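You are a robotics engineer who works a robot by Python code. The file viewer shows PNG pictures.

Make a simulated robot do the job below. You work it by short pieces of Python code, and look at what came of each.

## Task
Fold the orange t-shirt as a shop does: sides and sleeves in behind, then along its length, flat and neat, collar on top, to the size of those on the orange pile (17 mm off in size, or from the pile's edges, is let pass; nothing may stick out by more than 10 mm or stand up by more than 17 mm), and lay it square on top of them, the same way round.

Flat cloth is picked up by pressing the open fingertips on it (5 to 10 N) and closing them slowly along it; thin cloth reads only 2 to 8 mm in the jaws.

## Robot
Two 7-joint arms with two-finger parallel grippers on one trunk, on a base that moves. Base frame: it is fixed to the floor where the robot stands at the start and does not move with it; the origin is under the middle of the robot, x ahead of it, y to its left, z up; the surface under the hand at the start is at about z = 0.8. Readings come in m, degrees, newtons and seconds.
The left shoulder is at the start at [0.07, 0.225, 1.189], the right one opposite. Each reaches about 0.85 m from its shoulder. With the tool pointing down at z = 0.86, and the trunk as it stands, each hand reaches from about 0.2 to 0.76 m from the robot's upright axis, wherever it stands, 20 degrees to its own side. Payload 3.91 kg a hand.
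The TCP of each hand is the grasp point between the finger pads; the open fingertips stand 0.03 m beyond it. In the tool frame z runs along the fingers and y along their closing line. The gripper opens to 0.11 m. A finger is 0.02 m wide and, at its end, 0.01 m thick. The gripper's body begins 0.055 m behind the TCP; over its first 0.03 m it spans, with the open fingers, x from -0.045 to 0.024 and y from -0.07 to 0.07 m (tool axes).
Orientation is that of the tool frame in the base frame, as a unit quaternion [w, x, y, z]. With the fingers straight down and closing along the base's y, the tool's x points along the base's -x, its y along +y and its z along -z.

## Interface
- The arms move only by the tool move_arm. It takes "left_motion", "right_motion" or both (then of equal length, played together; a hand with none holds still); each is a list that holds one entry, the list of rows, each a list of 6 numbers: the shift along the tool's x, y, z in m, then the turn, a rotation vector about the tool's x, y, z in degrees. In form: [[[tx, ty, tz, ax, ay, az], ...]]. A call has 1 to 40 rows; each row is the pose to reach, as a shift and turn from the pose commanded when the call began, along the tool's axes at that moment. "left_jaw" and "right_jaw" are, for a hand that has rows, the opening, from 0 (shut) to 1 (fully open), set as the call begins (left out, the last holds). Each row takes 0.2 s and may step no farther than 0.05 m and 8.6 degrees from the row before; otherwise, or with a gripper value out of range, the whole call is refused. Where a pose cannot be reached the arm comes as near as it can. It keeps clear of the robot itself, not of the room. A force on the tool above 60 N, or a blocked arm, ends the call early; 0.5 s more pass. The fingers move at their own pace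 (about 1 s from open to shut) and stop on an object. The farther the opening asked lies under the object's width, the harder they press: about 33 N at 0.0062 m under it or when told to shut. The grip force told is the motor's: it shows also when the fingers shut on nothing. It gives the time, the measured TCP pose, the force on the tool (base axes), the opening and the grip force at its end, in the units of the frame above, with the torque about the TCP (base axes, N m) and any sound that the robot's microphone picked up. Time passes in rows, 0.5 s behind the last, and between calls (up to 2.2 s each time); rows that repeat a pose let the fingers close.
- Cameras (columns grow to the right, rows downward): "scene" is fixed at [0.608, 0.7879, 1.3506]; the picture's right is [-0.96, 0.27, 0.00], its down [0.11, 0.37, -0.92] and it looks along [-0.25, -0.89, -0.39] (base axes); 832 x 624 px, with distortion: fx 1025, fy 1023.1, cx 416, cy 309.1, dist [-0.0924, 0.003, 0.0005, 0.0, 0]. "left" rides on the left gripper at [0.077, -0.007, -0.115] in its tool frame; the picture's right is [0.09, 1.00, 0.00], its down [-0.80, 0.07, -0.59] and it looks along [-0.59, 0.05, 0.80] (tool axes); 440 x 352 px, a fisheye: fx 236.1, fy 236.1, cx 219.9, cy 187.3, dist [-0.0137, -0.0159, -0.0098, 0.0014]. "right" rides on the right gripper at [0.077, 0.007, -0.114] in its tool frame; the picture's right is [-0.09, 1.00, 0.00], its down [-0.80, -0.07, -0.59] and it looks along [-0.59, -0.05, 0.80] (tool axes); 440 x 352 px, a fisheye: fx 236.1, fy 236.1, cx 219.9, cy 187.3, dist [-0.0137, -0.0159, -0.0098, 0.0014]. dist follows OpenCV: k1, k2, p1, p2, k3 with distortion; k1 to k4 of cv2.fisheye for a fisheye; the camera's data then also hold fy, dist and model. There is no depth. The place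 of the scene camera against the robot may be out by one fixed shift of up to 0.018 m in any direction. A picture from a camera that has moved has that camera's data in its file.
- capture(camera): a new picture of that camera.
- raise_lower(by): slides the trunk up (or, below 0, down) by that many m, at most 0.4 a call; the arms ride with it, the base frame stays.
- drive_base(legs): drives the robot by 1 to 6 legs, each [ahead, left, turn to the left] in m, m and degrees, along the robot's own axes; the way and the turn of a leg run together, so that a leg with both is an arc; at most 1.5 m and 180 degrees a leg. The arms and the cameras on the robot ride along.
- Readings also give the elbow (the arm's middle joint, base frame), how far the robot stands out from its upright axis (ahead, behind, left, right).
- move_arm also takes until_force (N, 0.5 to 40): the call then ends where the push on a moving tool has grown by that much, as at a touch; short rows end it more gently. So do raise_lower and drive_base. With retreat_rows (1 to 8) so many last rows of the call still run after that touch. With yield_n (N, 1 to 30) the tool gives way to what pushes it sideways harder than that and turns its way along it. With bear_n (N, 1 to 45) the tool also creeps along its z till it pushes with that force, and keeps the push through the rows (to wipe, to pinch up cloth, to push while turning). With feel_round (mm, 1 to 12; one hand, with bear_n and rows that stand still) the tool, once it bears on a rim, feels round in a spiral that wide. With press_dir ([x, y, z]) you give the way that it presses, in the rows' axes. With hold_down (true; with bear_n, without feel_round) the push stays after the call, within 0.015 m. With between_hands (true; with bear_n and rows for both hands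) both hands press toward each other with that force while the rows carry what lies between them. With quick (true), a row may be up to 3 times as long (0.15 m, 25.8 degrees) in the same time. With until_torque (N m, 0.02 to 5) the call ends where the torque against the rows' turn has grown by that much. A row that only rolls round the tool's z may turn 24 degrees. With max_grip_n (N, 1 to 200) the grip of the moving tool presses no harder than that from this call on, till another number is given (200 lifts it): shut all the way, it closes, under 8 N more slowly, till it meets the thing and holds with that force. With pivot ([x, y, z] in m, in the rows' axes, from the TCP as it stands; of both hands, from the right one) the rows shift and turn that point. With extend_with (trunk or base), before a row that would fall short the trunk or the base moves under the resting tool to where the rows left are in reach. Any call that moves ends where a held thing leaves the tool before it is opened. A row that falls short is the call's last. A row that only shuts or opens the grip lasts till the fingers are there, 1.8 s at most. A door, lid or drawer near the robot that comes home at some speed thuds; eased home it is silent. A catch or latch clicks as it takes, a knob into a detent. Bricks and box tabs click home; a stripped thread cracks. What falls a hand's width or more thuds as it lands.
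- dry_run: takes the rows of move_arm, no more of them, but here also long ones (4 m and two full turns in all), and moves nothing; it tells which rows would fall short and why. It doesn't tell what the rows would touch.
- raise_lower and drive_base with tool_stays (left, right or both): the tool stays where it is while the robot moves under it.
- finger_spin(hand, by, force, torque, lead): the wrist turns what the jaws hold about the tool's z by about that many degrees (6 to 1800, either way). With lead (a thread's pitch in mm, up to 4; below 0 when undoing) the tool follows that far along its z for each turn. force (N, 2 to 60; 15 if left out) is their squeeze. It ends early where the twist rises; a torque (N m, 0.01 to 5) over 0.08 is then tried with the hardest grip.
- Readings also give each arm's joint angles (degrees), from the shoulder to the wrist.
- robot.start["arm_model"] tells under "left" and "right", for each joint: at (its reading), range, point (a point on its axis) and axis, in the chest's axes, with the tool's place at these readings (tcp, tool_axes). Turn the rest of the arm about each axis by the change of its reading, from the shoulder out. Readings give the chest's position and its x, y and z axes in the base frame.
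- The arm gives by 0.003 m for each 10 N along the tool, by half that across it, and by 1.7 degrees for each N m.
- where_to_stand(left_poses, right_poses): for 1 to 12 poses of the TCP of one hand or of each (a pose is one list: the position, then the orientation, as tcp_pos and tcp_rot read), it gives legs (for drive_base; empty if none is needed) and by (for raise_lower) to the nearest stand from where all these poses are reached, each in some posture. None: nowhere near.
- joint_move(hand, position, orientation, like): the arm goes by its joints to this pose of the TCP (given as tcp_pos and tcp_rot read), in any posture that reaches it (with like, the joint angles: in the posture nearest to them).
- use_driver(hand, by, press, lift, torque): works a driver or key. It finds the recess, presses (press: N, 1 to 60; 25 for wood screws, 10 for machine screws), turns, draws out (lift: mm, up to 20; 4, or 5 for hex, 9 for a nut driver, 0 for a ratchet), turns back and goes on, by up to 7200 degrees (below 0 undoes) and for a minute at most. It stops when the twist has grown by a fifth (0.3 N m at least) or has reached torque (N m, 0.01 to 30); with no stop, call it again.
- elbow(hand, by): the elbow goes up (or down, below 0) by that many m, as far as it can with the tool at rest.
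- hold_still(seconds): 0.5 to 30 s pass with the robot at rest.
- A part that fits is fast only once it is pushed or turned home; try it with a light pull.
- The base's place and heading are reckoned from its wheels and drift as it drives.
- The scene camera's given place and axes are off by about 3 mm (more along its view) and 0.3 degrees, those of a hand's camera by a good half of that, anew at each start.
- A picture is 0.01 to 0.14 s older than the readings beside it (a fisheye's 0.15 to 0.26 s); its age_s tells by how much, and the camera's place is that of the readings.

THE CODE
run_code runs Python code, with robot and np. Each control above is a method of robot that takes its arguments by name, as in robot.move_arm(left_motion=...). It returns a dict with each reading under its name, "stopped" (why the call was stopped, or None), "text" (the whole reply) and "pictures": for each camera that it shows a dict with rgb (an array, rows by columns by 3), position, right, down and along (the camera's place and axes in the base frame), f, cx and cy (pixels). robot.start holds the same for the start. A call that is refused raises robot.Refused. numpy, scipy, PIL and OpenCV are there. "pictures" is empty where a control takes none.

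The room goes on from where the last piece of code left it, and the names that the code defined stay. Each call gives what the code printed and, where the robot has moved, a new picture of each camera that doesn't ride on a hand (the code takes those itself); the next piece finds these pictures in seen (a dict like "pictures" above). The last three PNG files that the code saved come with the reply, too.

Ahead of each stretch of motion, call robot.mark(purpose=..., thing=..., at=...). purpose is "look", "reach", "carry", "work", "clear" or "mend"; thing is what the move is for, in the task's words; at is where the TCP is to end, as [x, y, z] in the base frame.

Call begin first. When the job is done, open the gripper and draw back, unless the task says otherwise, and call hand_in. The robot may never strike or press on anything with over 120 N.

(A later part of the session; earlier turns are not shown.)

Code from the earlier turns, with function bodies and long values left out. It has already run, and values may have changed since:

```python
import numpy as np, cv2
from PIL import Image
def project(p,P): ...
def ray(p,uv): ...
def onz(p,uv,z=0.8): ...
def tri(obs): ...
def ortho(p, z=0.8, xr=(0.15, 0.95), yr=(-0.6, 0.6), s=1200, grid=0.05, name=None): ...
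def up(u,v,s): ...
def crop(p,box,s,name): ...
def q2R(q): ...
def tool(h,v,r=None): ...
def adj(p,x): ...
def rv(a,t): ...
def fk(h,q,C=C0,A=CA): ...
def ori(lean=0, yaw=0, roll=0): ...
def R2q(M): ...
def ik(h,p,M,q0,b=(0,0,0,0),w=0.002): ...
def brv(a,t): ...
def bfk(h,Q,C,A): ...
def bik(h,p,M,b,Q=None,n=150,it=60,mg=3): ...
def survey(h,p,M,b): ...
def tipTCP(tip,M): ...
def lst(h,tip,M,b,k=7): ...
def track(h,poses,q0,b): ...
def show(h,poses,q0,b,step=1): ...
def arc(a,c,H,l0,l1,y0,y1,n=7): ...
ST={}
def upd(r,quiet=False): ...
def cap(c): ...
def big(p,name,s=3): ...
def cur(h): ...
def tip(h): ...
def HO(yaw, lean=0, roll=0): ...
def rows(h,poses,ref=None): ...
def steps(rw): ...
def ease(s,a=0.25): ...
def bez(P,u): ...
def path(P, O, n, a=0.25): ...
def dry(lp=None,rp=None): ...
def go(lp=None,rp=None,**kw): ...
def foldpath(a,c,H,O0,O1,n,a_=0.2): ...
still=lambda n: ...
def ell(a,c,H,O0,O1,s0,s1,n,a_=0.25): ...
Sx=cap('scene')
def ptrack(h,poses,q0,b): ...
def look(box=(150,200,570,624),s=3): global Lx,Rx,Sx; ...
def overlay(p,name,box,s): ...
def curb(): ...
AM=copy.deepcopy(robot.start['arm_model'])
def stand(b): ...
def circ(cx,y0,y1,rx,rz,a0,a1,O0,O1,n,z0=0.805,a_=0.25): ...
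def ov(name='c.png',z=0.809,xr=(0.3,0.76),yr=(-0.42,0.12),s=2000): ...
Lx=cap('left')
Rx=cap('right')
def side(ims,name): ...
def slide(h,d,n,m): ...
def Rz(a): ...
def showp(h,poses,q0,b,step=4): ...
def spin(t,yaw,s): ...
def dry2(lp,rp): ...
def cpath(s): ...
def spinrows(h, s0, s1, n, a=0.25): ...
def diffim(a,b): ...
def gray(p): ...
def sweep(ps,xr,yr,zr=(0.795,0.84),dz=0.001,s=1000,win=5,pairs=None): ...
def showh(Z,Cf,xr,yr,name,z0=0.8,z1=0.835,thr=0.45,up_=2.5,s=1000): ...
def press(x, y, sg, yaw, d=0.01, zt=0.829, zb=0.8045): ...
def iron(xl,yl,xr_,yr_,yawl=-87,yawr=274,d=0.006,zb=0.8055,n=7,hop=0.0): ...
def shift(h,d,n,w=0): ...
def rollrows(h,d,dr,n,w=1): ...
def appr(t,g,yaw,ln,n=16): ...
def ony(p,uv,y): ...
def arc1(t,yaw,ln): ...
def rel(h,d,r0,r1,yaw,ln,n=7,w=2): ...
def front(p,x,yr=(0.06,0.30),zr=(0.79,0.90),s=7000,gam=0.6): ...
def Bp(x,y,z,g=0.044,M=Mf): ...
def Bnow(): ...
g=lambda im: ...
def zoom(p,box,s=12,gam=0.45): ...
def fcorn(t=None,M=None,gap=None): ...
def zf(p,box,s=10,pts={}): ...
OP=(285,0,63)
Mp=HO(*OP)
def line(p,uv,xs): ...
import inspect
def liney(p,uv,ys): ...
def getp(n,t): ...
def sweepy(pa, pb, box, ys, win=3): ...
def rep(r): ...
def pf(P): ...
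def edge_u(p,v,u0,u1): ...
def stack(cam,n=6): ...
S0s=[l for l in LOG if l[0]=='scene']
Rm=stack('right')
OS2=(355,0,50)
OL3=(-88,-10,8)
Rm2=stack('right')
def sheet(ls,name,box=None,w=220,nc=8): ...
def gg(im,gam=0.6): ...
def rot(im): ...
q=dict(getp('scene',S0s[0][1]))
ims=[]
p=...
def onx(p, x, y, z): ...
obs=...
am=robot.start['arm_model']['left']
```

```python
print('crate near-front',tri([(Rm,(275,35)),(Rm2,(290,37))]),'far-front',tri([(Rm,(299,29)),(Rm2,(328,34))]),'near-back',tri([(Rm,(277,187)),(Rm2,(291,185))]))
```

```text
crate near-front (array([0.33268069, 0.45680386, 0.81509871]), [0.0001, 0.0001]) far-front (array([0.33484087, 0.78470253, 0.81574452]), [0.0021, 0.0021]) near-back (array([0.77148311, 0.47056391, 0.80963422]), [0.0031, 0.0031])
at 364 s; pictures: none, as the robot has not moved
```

```python
b=curb();print(b)
rg=np.array(AM['left']['range'],float)
T=np.array([0.345,0.255,0.85])
q0=np.array(ST['left_joint angles'])
for yaw in (-40,-25,-10,0,15,30,45,60):
  for roll in (-45,-55,-63):
    M=HO(yaw,0,roll);Q,El_,_,_=bik('left',T-0.03*M[:,2],M,b,n=80)
    if len(Q):
        mg=np.minimum(Q-rg[:,0],rg[:,1]-Q).min(1);k=np.argmin(np.abs(Q-q0).sum(1)-3*np.minimum(mg,10))
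        print(yaw,roll,M[:,2].round(2),len(Q),Q[k].round(0),round(mg[k]),El_[k].round(2))
    else: print(yaw,roll,M[:,2].round(2),'none')
```

```text
(-0.0213, 0.2411, -0.1, np.float64(0.1381000000000001))
-40 -45 [-0.45 -0.54 -0.71] 10 [ 64.  29. -99.  78. -58.  27.  96.] 26 [0.29 0.59 1.21]
-40 -55 [-0.53 -0.63 -0.57] 26 [  68.   26. -111.   71.  -49.   45.   97.] 35 [0.3  0.58 1.22]
-40 -63 [-0.57 -0.68 -0.45] 17 [  65.   23. -111.   61.  -51.   56.   91.] 33 [0.3  0.56 1.2 ]
-25 -45 [-0.3  -0.64 -0.71] 13 [ 40.  36. -66.  84. -68.   7.  98.] 16 [0.22 0.62 1.14]
-25 -55 [-0.35 -0.74 -0.57] 15 [  63.   38. -107.   83.  -36.   35.  111.] 40 [0.27 0.63 1.21]
-25 -63 [-0.38 -0.81 -0.45] 17 [ 54.  36. -95.  75. -45.  42. 101.] 39 [0.26 0.62 1.18]
-10 -45 [-0.12 -0.7  -0.71] 21 [  61.   46. -104.   98.  -31.   12.  125.] 43 [0.24 0.66 1.21]
-10 -55 [-0.14 -0.81 -0.57] 24 [ 16.  34. -39.  86. -68.   3.  94.] 16 [0.14 0.62 1.09]
-10 -63 [-0.15 -0.88 -0.45] 15 [ 28.  42. -61.  84. -52.  23.  99.] 32 [0.17 0.65 1.12]
0 -45 [ 0.   -0.71 -0.71] 18 [  70.   46. -120.  104.  -14.    6.  138.] 27 [0.26 0.66 1.24]
0 -55 [ 0.   -0.82 -0.57] 13 [  63.   48. -117.  100.   -7.   17.  133.] 30 [0.24 0.67 1.22]
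0 -63 [ 0.   -0.89 -0.45] 17 [  54.   50. -110.   95.   -5.   26.  128.] 37 [0.22 0.68 1.2 ]
15 -45 [ 0.18 -0.68 -0.71] 23 [  69.   48. -124.  110.   -3.   -7.  146.] 23 [0.25 0.67 1.24]
15 -55 [ 0.21 -0.79 -0.57] 25 [  57.   52. -116.  106.    3.    3.  137.] 31 [0.21 0.69 1.21]
15 -63 [ 0.23 -0.86 -0.45] 24 [  65.   46. -134.  101.   23.   10.  143.] 13 [0.24 0.67 1.22]
30 -45 [ 0.35 -0.61 -0.71] 24 [  71.   45. -133.  114.   10.  -22.  155.] 14 [0.26 0.66 1.24]
30 -55 [ 0.41 -0.71 -0.57] 25 [  57.   50. -125.  111.   20.  -12.  142.] 22 [0.22 0.68 1.21]
30 -63 [ 0.45 -0.77 -0.45] 30 [  55.   48. -130.  106.   32.   -4.  141.] 17 [0.22 0.67 1.2 ]
45 -45 [ 0.5  -0.5  -0.71] 40 [  51.   48. -116.  117.   15.  -36.  149.] 23 [0.21 0.67 1.19]
45 -55 [ 0.58 -0.58 -0.57] 30 [  50.   47. -125.  113.   35.  -27.  141.] 22 [0.21 0.67 1.18]
45 -63 [ 0.63 -0.63 -0.45] 37 [  34.   49. -111.  108.   38.  -15.  131.] 36 [0.16 0.68 1.15]
60 -45 [ 0.61 -0.35 -0.71] 28 [  41.   44. -112.  116.   31.  -50.  143.] 28 [0.2  0.65 1.15]
60 -55 [ 0.71 -0.41 -0.57] 34 [  40.   41. -120.  111.   51.  -39.  134.] 27 [0.2  0.64 1.14]
60 -63 [ 0.77 -0.45 -0.45] 39 [  32.   40. -116.  106.   59.  -28.  128.] 25 [0.17 0.64 1.12]
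at 364 s; pictures: none, as the robot has not moved
```

```python
t=tip('right');tl=tip('left')
OLs=(0,0,-62);Mls=HO(*OLs)
El=np.array([0.358,0.297,0.871]);E=np.array([0.272,0.205,0.885])
lp=path([tl,np.array([0.40,0.25,0.955]),np.array([0.362,0.33,0.93]),El],[OL3,OLs],20)
rp=path([t,np.array([0.30,0.05,0.95]),np.array([0.245,0.16,0.925]),E],[OS2,OP],20)
print(steps(rows('left',lp)),steps(rows('right',rp)))
print(robot.dry_run(left_motion=rows('left',lp),right_motion=rows('right',rp))['text'])
for (a,A),(c,C) in list(zip(lp,rp))[::2]:
    print(a.round(3),(a-0.145*A[:,2]+0.077*A[:,0]).round(3),'|',c.round(3),(c-0.145*C[:,2]+0.077*C[:,0]).round(3))
print(Mp.round(2))
```

```text
(np.float64(0.015), np.float64(8.0)) (np.float64(0.018), np.float64(4.7))
every row is in reach
[0.42  0.186 0.945] [0.399 0.236 1.1  ] | [0.373 0.045 0.945] [ 0.286 -0.059  1.038]
[0.417 0.197 0.946] [0.401 0.247 1.102] | [0.361 0.047 0.946] [ 0.267 -0.052  1.037]
[0.409 0.218 0.947] [0.402 0.274 1.101] | [0.339 0.055 0.945] [ 0.233 -0.032  1.034]
[0.399 0.244 0.945] [0.399 0.312 1.094] | [0.314 0.073 0.942] [0.194 0.002 1.027]
[0.388 0.268 0.938] [0.389 0.351 1.079] | [0.294 0.097 0.936] [0.162 0.044 1.018]
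[0.378 0.287 0.928] [0.372 0.388 1.057] | [0.278 0.124 0.927] [0.137 0.091 1.006]
[0.369 0.3   0.915] [0.348 0.416 1.028] | [0.268 0.152 0.917] [0.122 0.141 0.991]
[0.363 0.305 0.898] [0.319 0.431 0.992] | [0.265 0.178 0.904] [0.117 0.19  0.974]
[0.359 0.302 0.881] [0.295 0.431 0.959] | [0.268 0.196 0.892] [0.122 0.227 0.96 ]
[0.358 0.298 0.872] [0.282 0.426 0.941] | [0.271 0.204 0.886] [0.127 0.244 0.952]
[[-0.26  0.44  0.86]
 [ 0.97  0.12  0.23]
 [ 0.    0.89 -0.45]]
at 364 s; pictures: scene
```

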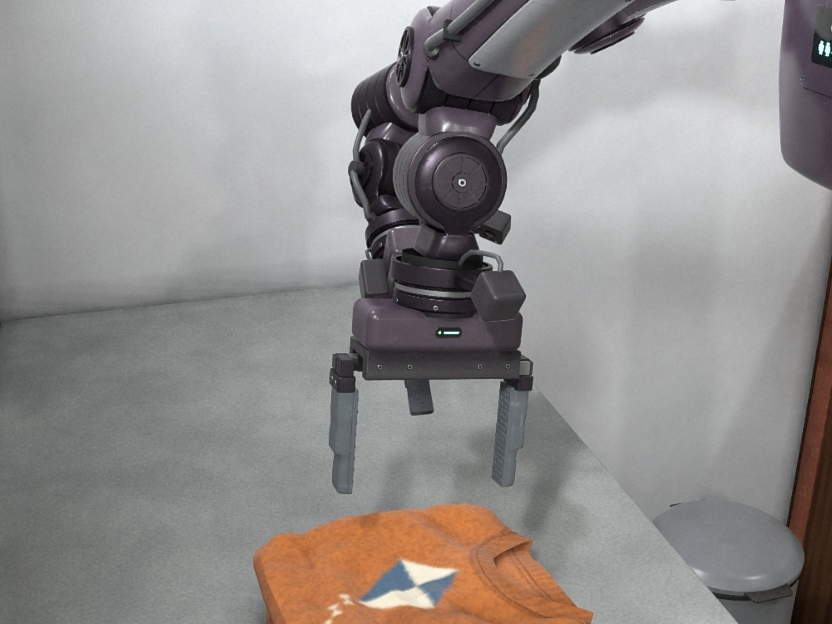

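```python
robot.mark(purpose='mend',thing='left hem flap of the orange t-shirt',at=(El-0.03*Mls[:,2]).tolist())
r=go(lp,rp,left_jaw=0.022/0.11,right_jaw=0.016/0.11)
look((200,400,650,624),3)
Lq=stack('left');Rq=stack('right')
def fcornL():
    t=tip('left');M=cur('left')[1];gap=ST['left_finger_gap']
    return {n+s:t-M[:,1]*o+M[:,0]*e for n,o in dict(B=-gap/2-0.01,L=-gap/2,U=gap/2,T=gap/2+0.01).items() for s,e in (('l',0.01),('r',-0.01))}
Image.fromarray(np.hstack([zf(Lq,(135,30,285,215),6,fcornL()),zf(Rq,(150,30,290,215),6,fcorn())])).save('c.png')
```

```text
t 369.0 stopped None
  l tip [0.3581, 0.2973, 0.8702] F [0.1, -0.6, 1.1] gap 0.0222 grip 0.1 q [47.8, 57.8, -96.0, 98.9, -17.4, 26.7, 121.3] el [0.178, 0.708, 1.21]
  r tip [0.2726, 0.206, 0.8854] F [0.7, 0.1, 1.5] gap 0.0154 grip 0.0 q [-44.9, 22.5, -48.1, 117.5, 38.6, 0.5, 84.2] el [-0.144, -0.086, 1.12]
at 369 s; pictures: scene, a.png, b.png, c.png
```

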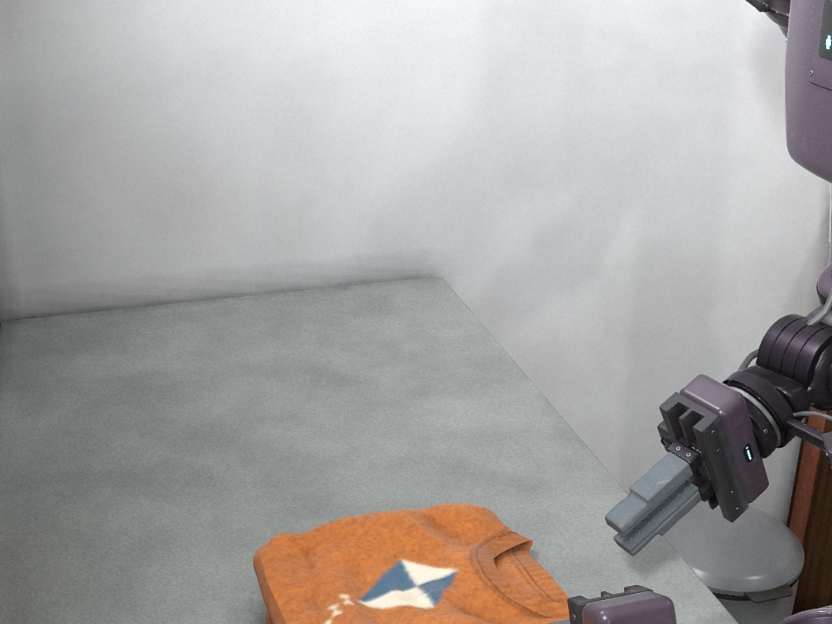

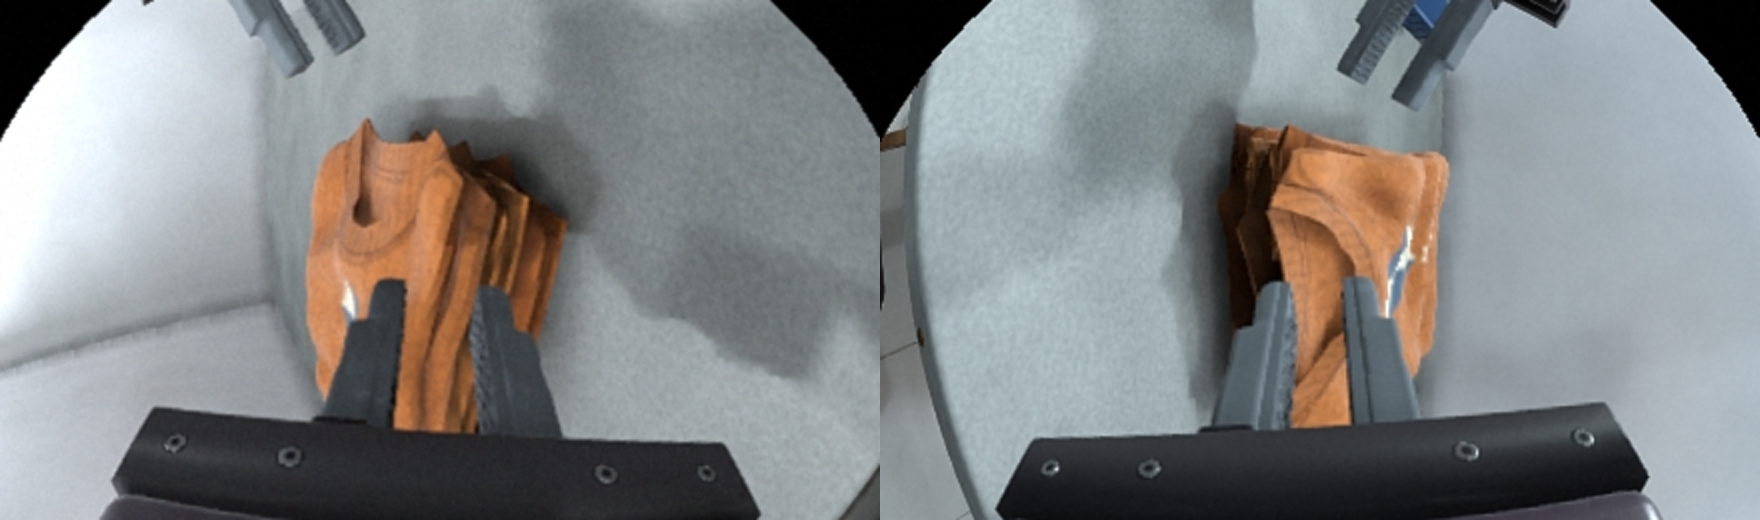

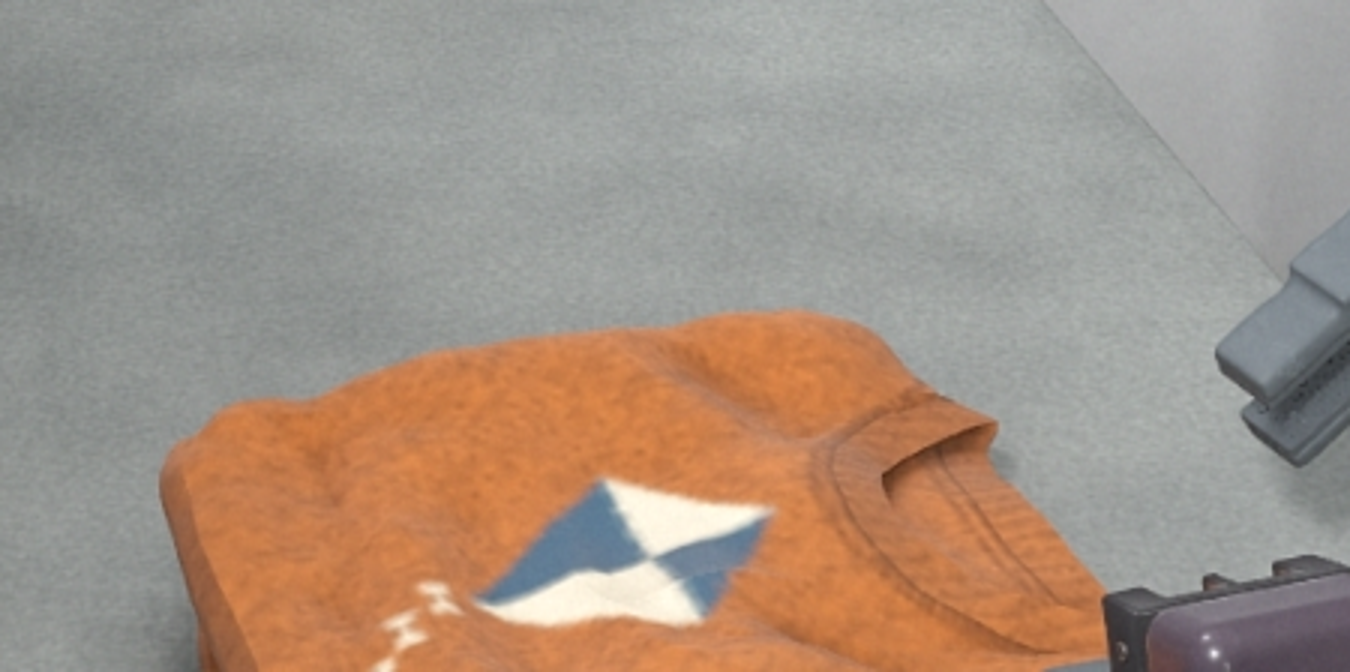

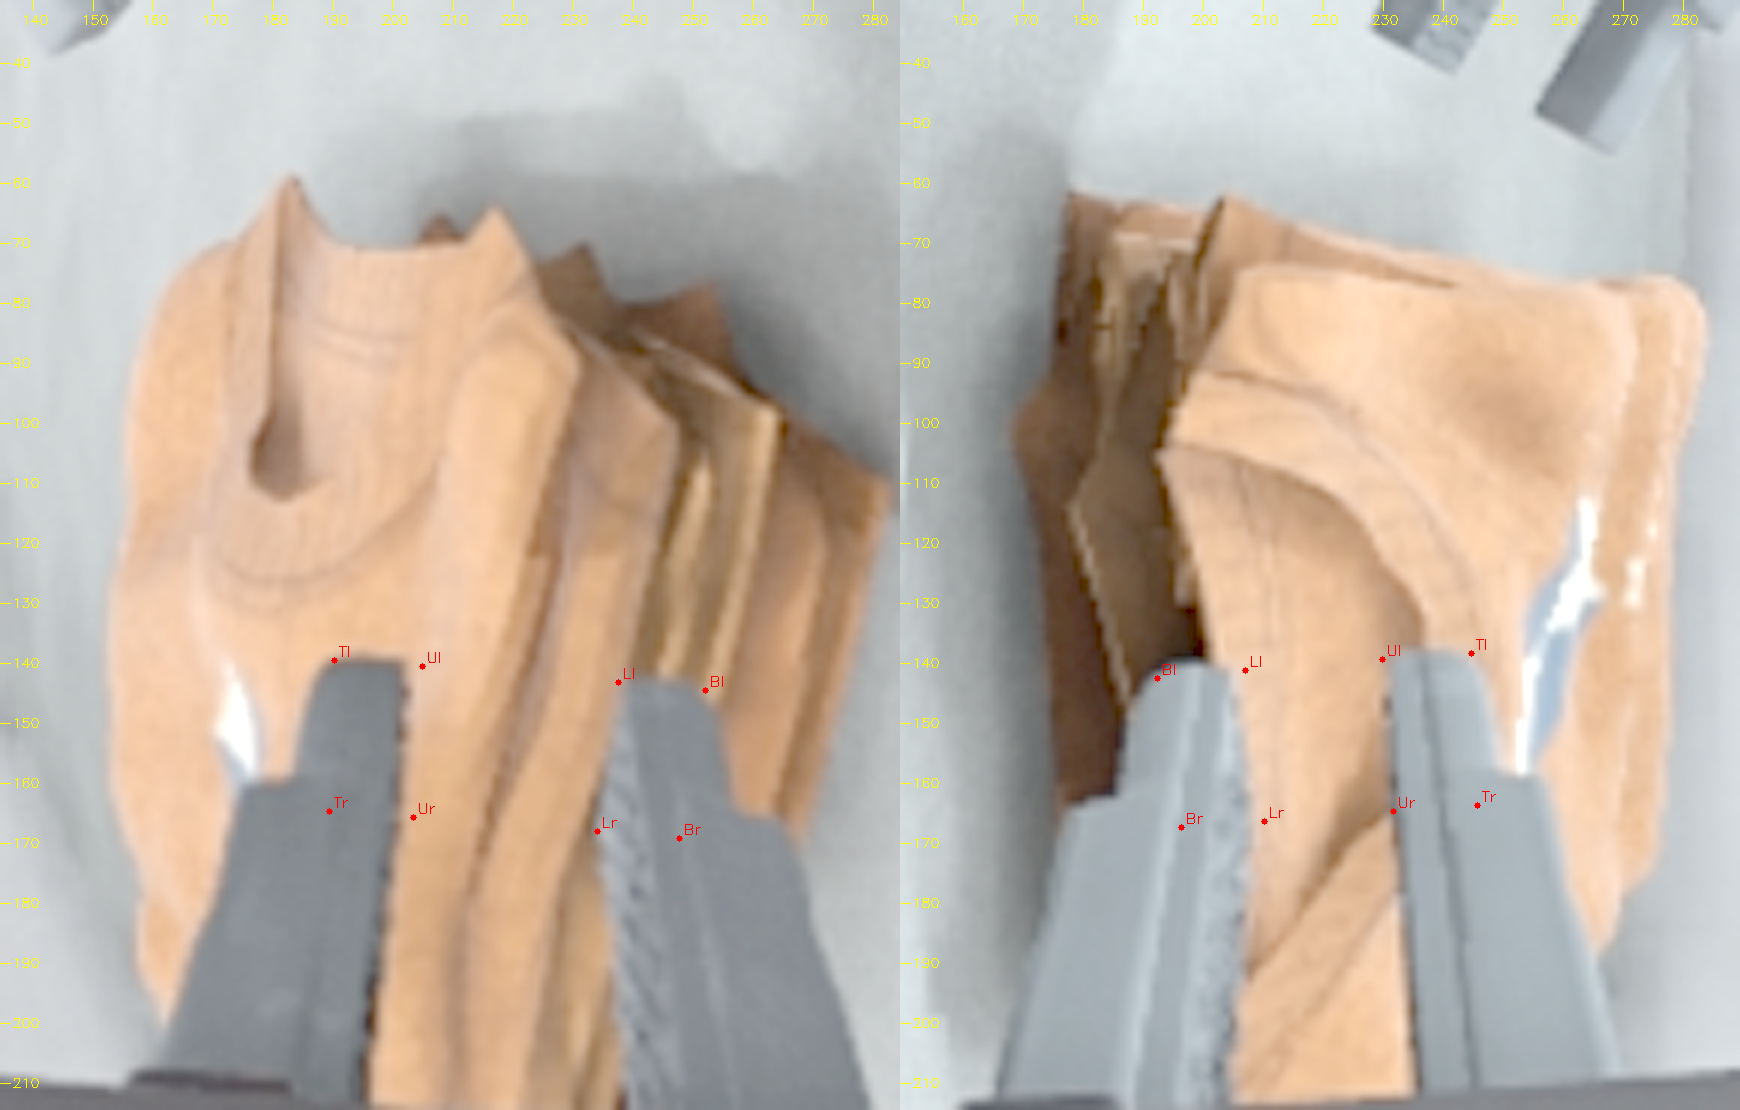

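```python
for n,a,c in [('hem tip',(247.5,101),(204,62)),('top corner',(231,90),(205.5,75.5)),('pile top corner',(263.5,98),(186,69)),('pile bottom corner',(282,110),(178,62)),('collar tip',(217.3,63.5),(192.3,105.3)),('pile collar',(232,70),(177.3,114.5)),('pile collar2',(253,76.5),(168,102))]:
    print(n,tri([(Lq,a),(Rq,c)]))
for uv in [(230,95),(226.5,107),(223,120),(221,135),(219,150),(215.5,163),(212.5,178),(210,195)]:
    print('top under',uv,liney(Lq,uv,[0.266,0.262]))
for uv in [(246,110),(243,125),(239,140),(233,158),(227,175),(223,195)]:
    print('lower fold under',uv,liney(Lq,uv,[0.275]))
for uv in [(236,105),(231,120),(228,140),(224,158),(218,175),(214,195)]:
    print('lower crest',uv,liney(Lq,uv,[0.272,0.268]))
for uv in [(212,95),(208,115),(205,135)]:
    print('top crest',uv,liney(Lq,uv,[0.258,0.252]))
Image.fromarray(np.hstack([zoom(Lq,(195,60,275,200),9),zoom(Rq,(170,50,250,190),9)])).save('c.png')
```

```text
hem tip (array([0.3263547 , 0.27708759, 0.83845575]), [0.0, 0.0])
top corner (array([0.32055313, 0.26292763, 0.84480906]), [0.0007, 0.0007])
pile top corner (array([0.32590866, 0.27112546, 0.81824921]), [0.0001, 0.0001])
pile bottom corner (array([0.33384644, 0.28020061, 0.80265299]), [0.0004, 0.0004])
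collar tip (array([0.30199155, 0.23561944, 0.84409839]), [0.0012, 0.0012])
pile collar (array([0.3091515 , 0.22588969, 0.82257339]), [0.0012, 0.0012])
pile collar2 (array([0.31338269, 0.23774372, 0.80673967]), [0.0003, 0.0003])
top under (230, 95) [[0.3242, 0.266, 0.8479], [0.3253, 0.262, 0.8454]]
top under (226.5, 107) [[0.3342, 0.266, 0.85], [0.3356, 0.262, 0.8475]]
top under (223, 120) [[0.3453, 0.266, 0.852], [0.3469, 0.262, 0.8496]]
top under (221, 135) [[0.3586, 0.266, 0.8525], [0.3606, 0.262, 0.8502]]
top under (219, 150) [[0.3727, 0.266, 0.8531], [0.375, 0.262, 0.8507]]
top under (215.5, 163) [[0.3852, 0.266, 0.8554], [0.3879, 0.262, 0.8531]]
top under (212.5, 178) [[0.4007, 0.266, 0.8572], [0.4038, 0.262, 0.8549]]
top under (210, 195) [[0.4201, 0.266, 0.8584], [0.4237, 0.262, 0.8562]]
lower fold under (246, 110) [[0.3346, 0.275, 0.8372]]
lower fold under (243, 125) [[0.3475, 0.275, 0.8381]]
lower fold under (239, 140) [[0.3609, 0.275, 0.8401]]
lower fold under (233, 158) [[0.3775, 0.275, 0.8438]]
lower fold under (227, 175) [[0.3941, 0.275, 0.8478]]
lower fold under (223, 195) [[0.4162, 0.275, 0.8495]]
lower crest (236, 105) [[0.331, 0.272, 0.8452], [0.3323, 0.268, 0.8425]]
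lower crest (231, 120) [[0.3434, 0.272, 0.8482], [0.3451, 0.268, 0.8457]]
lower crest (228, 140) [[0.3611, 0.272, 0.8489], [0.3632, 0.268, 0.8464]]
lower crest (224, 158) [[0.3778, 0.272, 0.8509], [0.3804, 0.268, 0.8484]]
lower crest (218, 175) [[0.3942, 0.272, 0.8552], [0.3972, 0.268, 0.8529]]
lower crest (214, 195) [[0.416, 0.272, 0.8575], [0.4196, 0.268, 0.8552]]
top crest (212, 95) [[0.3258, 0.258, 0.8595], [0.3275, 0.252, 0.8564]]
top crest (208, 115) [[0.3428, 0.258, 0.8618], [0.345, 0.252, 0.8588]]
top crest (205, 135) [[0.3605, 0.258, 0.8633], [0.3635, 0.252, 0.8604]]
at 369 s; pictures: c.png
```

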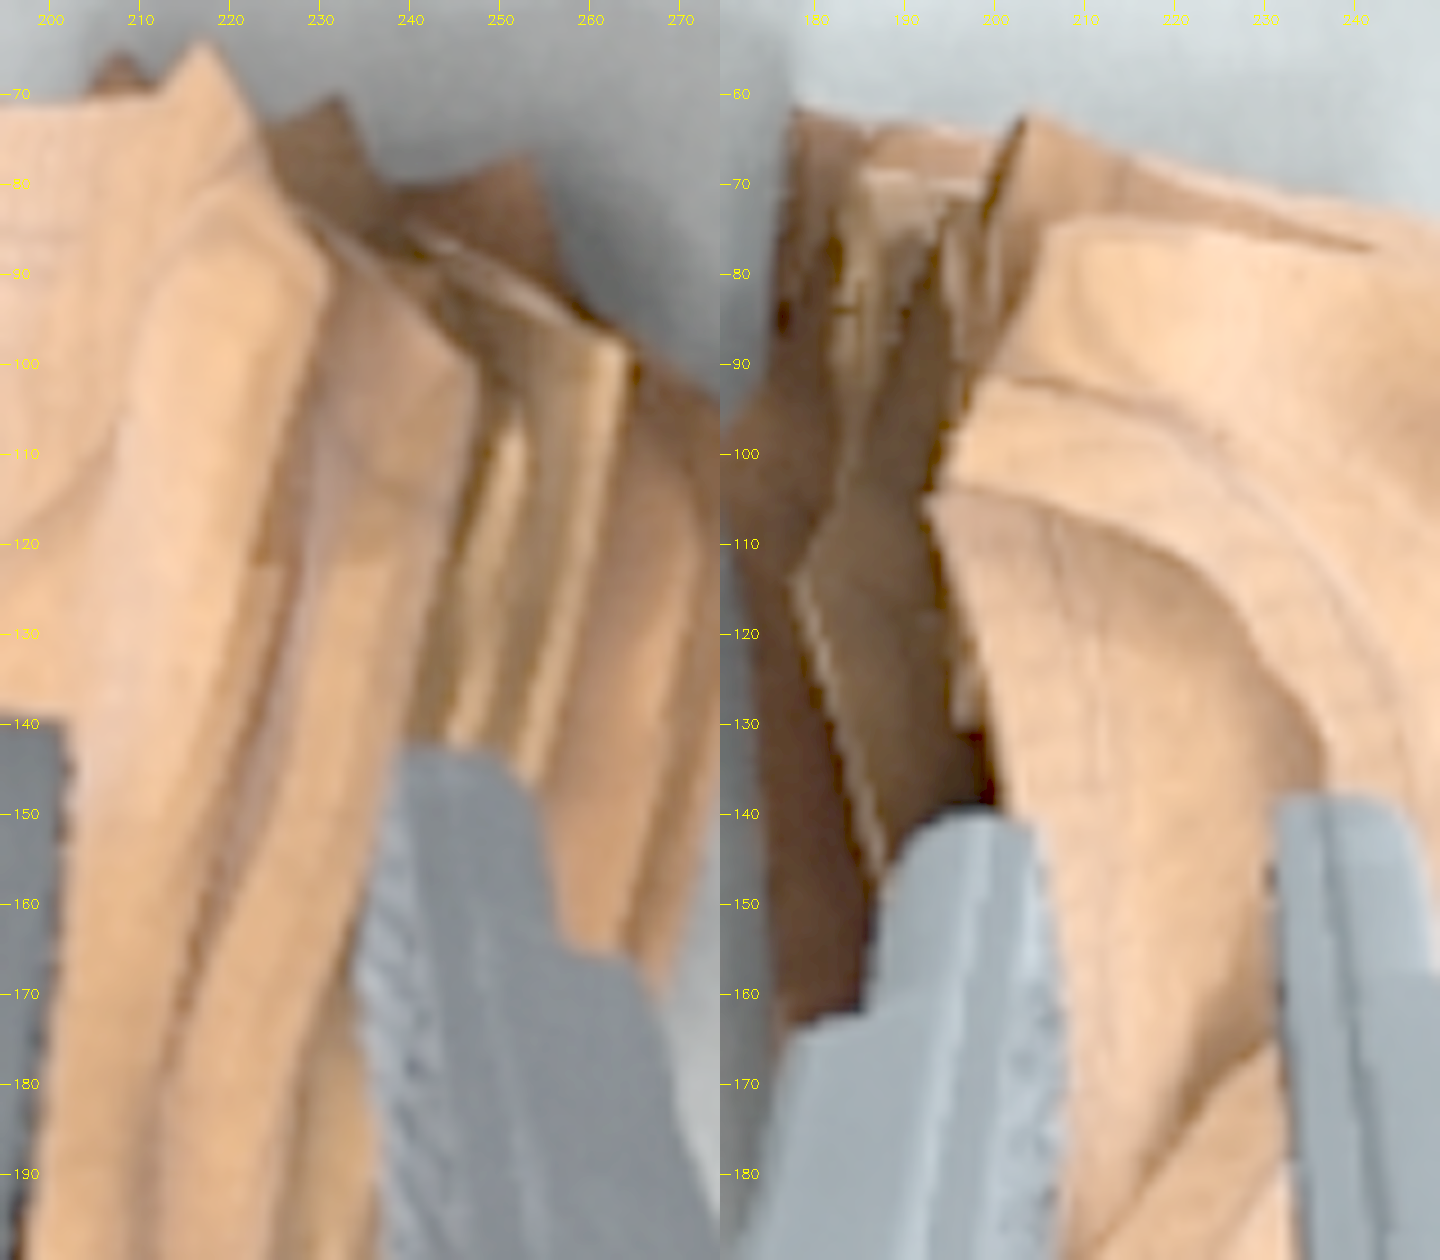

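```python
W=[(0.357,0.294,0.8695),(0.3545,0.285,0.867),(0.3515,0.274,0.8635),(0.35,0.266,0.8595),(0.35,0.260,0.857),(0.35,0.255,0.856),(0.35,0.252,0.8557),(0.35,0.251,0.8557)]
lp=[(np.array(w),Mls) for w in W]
robot.mark(purpose='mend',thing='left fold of the top half of the orange t-shirt',at=(np.array(W[-1])-0.03*Mls[:,2]).tolist())
r=go(lp,None)
def look2():
    global Lx,Rx,Sx
    Lx=stack('left',3);Rx=stack('right',3);Sx=cap('scene')
    Image.fromarray(np.hstack([zf(Lx,(140,30,300,215),6,fcornL()),zf(Rx,(150,30,290,215),6,fcorn())])).save('c.png')
look2()
```

```text
t 371.0 stopped None
  l tip [0.3498, 0.2505, 0.8565] F [-0.6, -1.3, -1.3] gap 0.0222 grip 0.0 q [44.4, 51.4, -95.1, 97.5, -15.2, 21.5, 121.9] el [0.189, 0.687, 1.184]
  r tip [0.2726, 0.2059, 0.8854] F [0.7, 0.0, 1.3] gap 0.0154 grip 0.0 q [-44.9, 22.5, -48.1, 117.5, 38.6, 0.5, 84.2] el [-0.144, -0.086, 1.12]
at 371 s; pictures: scene, c.png
```

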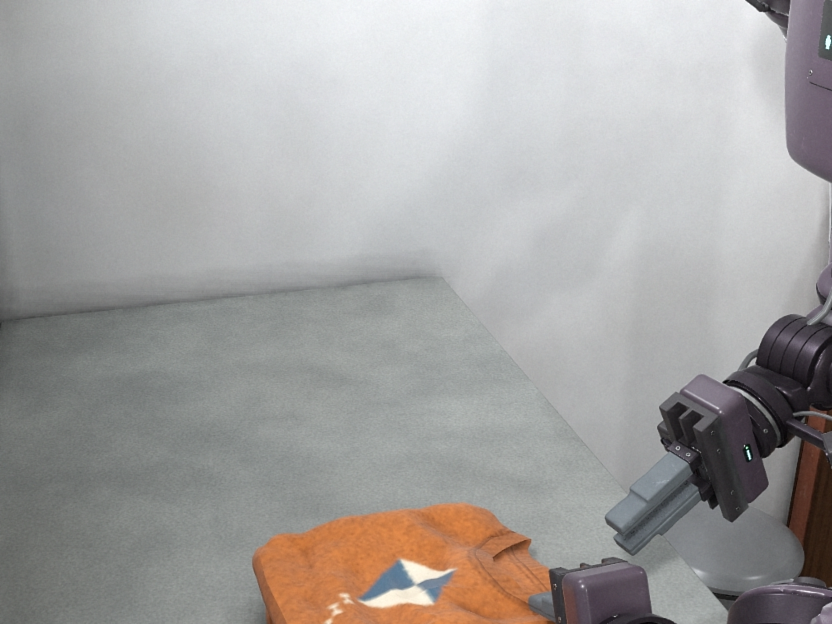

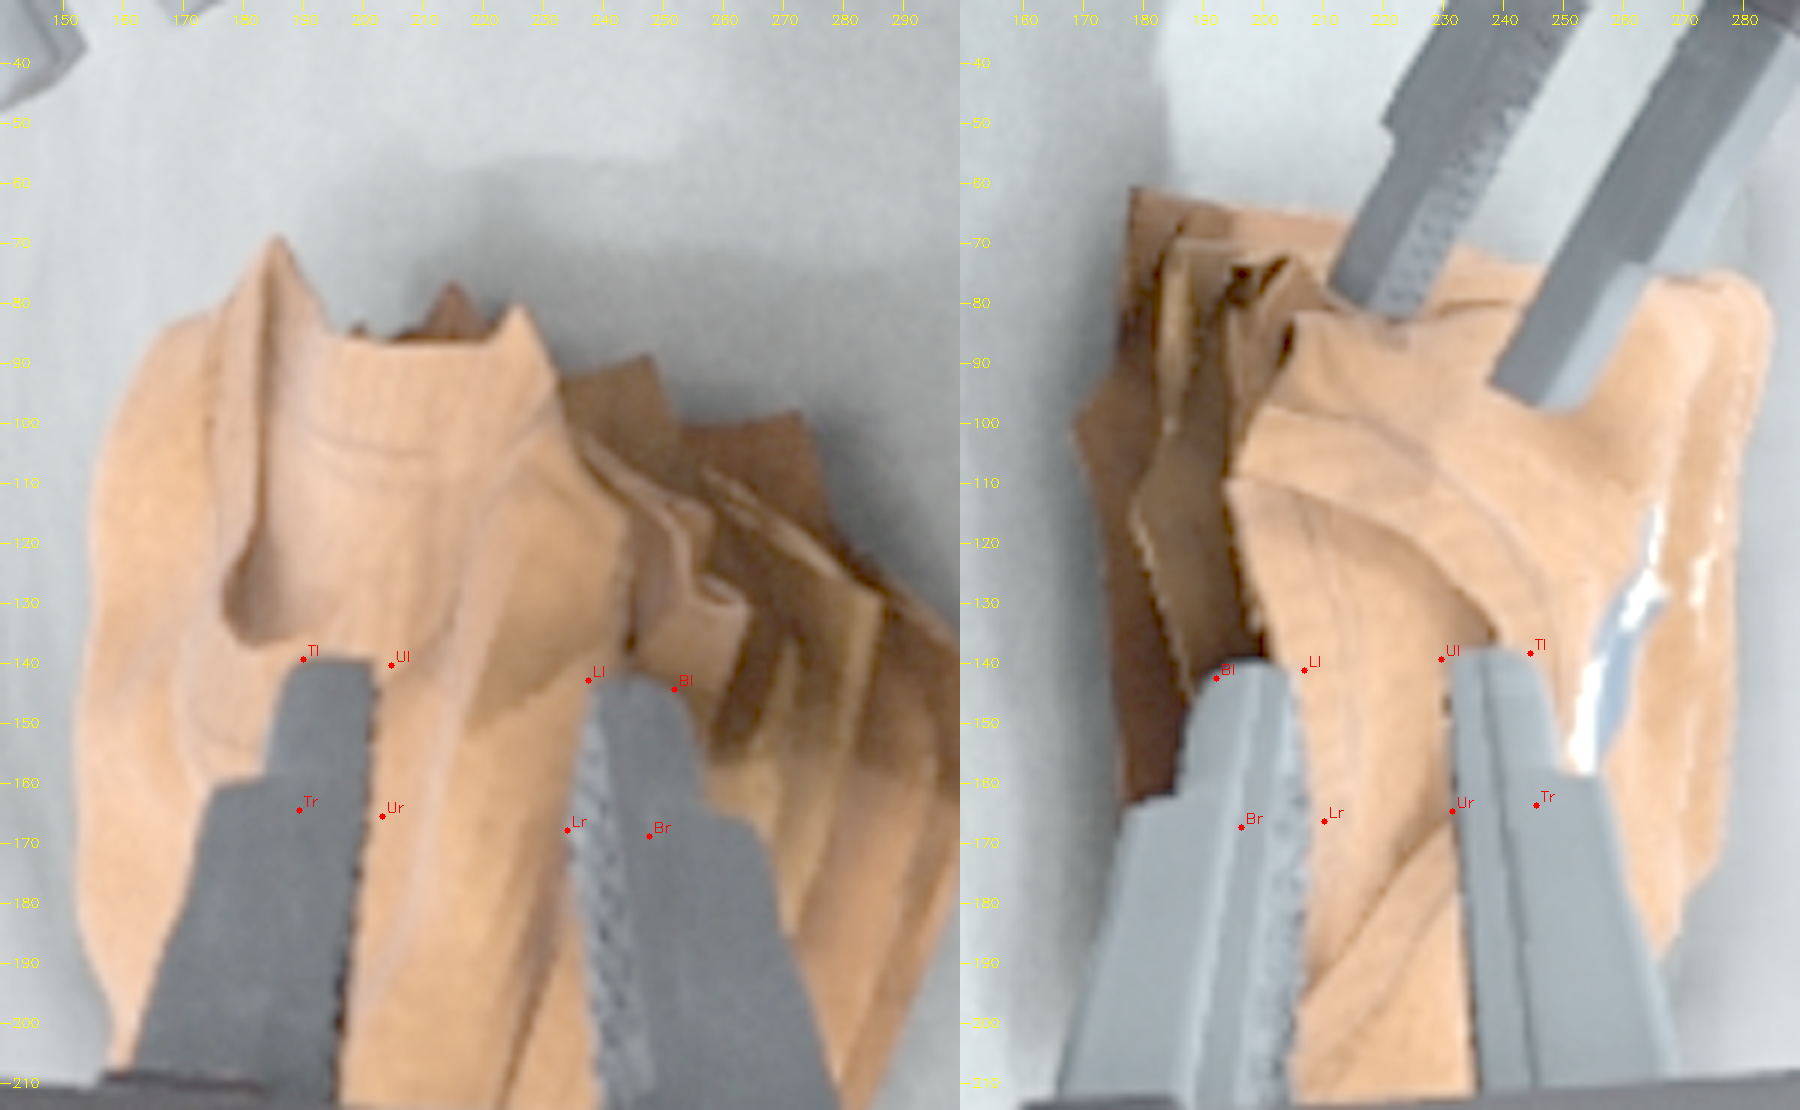

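```python
Lq1,Rq1=Lx,Rx
Image.fromarray(np.hstack([zoom(Lx,(215,85,295,185),11),zoom(Rx,(175,50,250,150),11)])).save('c.png')
print('hem tip',tri([(Lx,(263.5,130.5)),(Rx,(204.5,72))]))
print('top corner',tri([(Lx,(244,116)),(Rx,(206,82))]))
print('pile corner',tri([(Lx,(286,129)),(Rx,(186,70))]))
print('collar tip',tri([(Lx,(225.7,80)),(Rx,(194,110))]))
```

```text
hem tip (array([0.32661861, 0.26767955, 0.83788997]), [0.0013, 0.0013])
top corner (array([0.31972876, 0.25690815, 0.84542786]), [0.0001, 0.0001])
pile corner (array([0.32551134, 0.26991414, 0.81877832]), [0.0, 0.0])
collar tip (array([0.30091501, 0.23171091, 0.84632775]), [0.0009, 0.0009])
at 371 s; pictures: c.png
```

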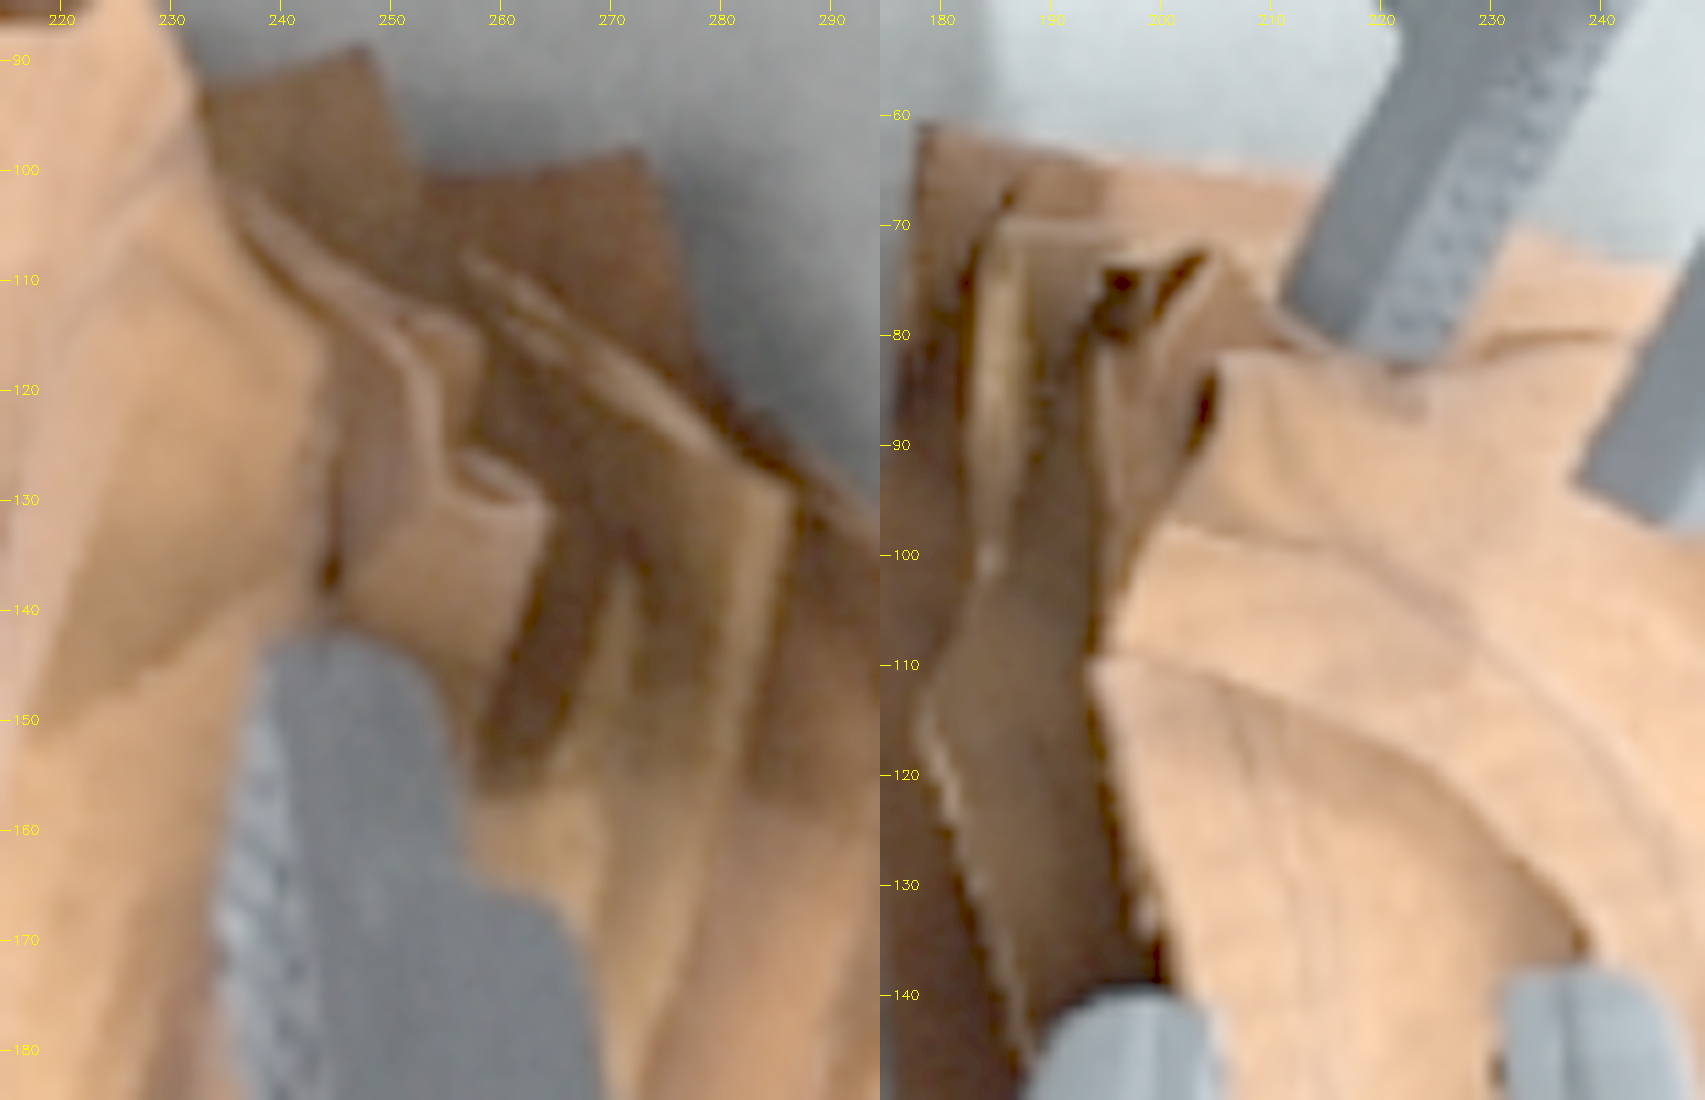

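```python
tl=tip('left')
El=np.array([0.3535,0.239,0.8547])
robot.mark(purpose='mend',thing='left hem flap of the orange t-shirt',at=(El-0.03*Mls[:,2]).tolist())
r=go(path([tl,np.array([0.35,0.248,0.8545]),El],[OLs,OLs],5),None)
look2()
Image.fromarray(np.hstack([zoom(Lx,(215,85,305,185),10),zoom(Rx,(175,50,260,150),10)])).save('d.png')
```

```text
t 372.4 stopped None
  l tip [0.354, 0.2388, 0.8543] F [0.3, -1.4, -1.8] gap 0.0222 grip 0.1 q [45.7, 49.4, -96.6, 96.7, -14.0, 20.3, 122.8] el [0.197, 0.679, 1.181]
  r tip [0.2728, 0.2057, 0.8854] F [0.7, 0.1, 1.6] gap 0.0154 grip 0.0 q [-44.9, 22.5, -48.1, 117.5, 38.6, 0.5, 84.2] el [-0.144, -0.086, 1.12]
at 373 s; pictures: scene, c.png, d.png
```

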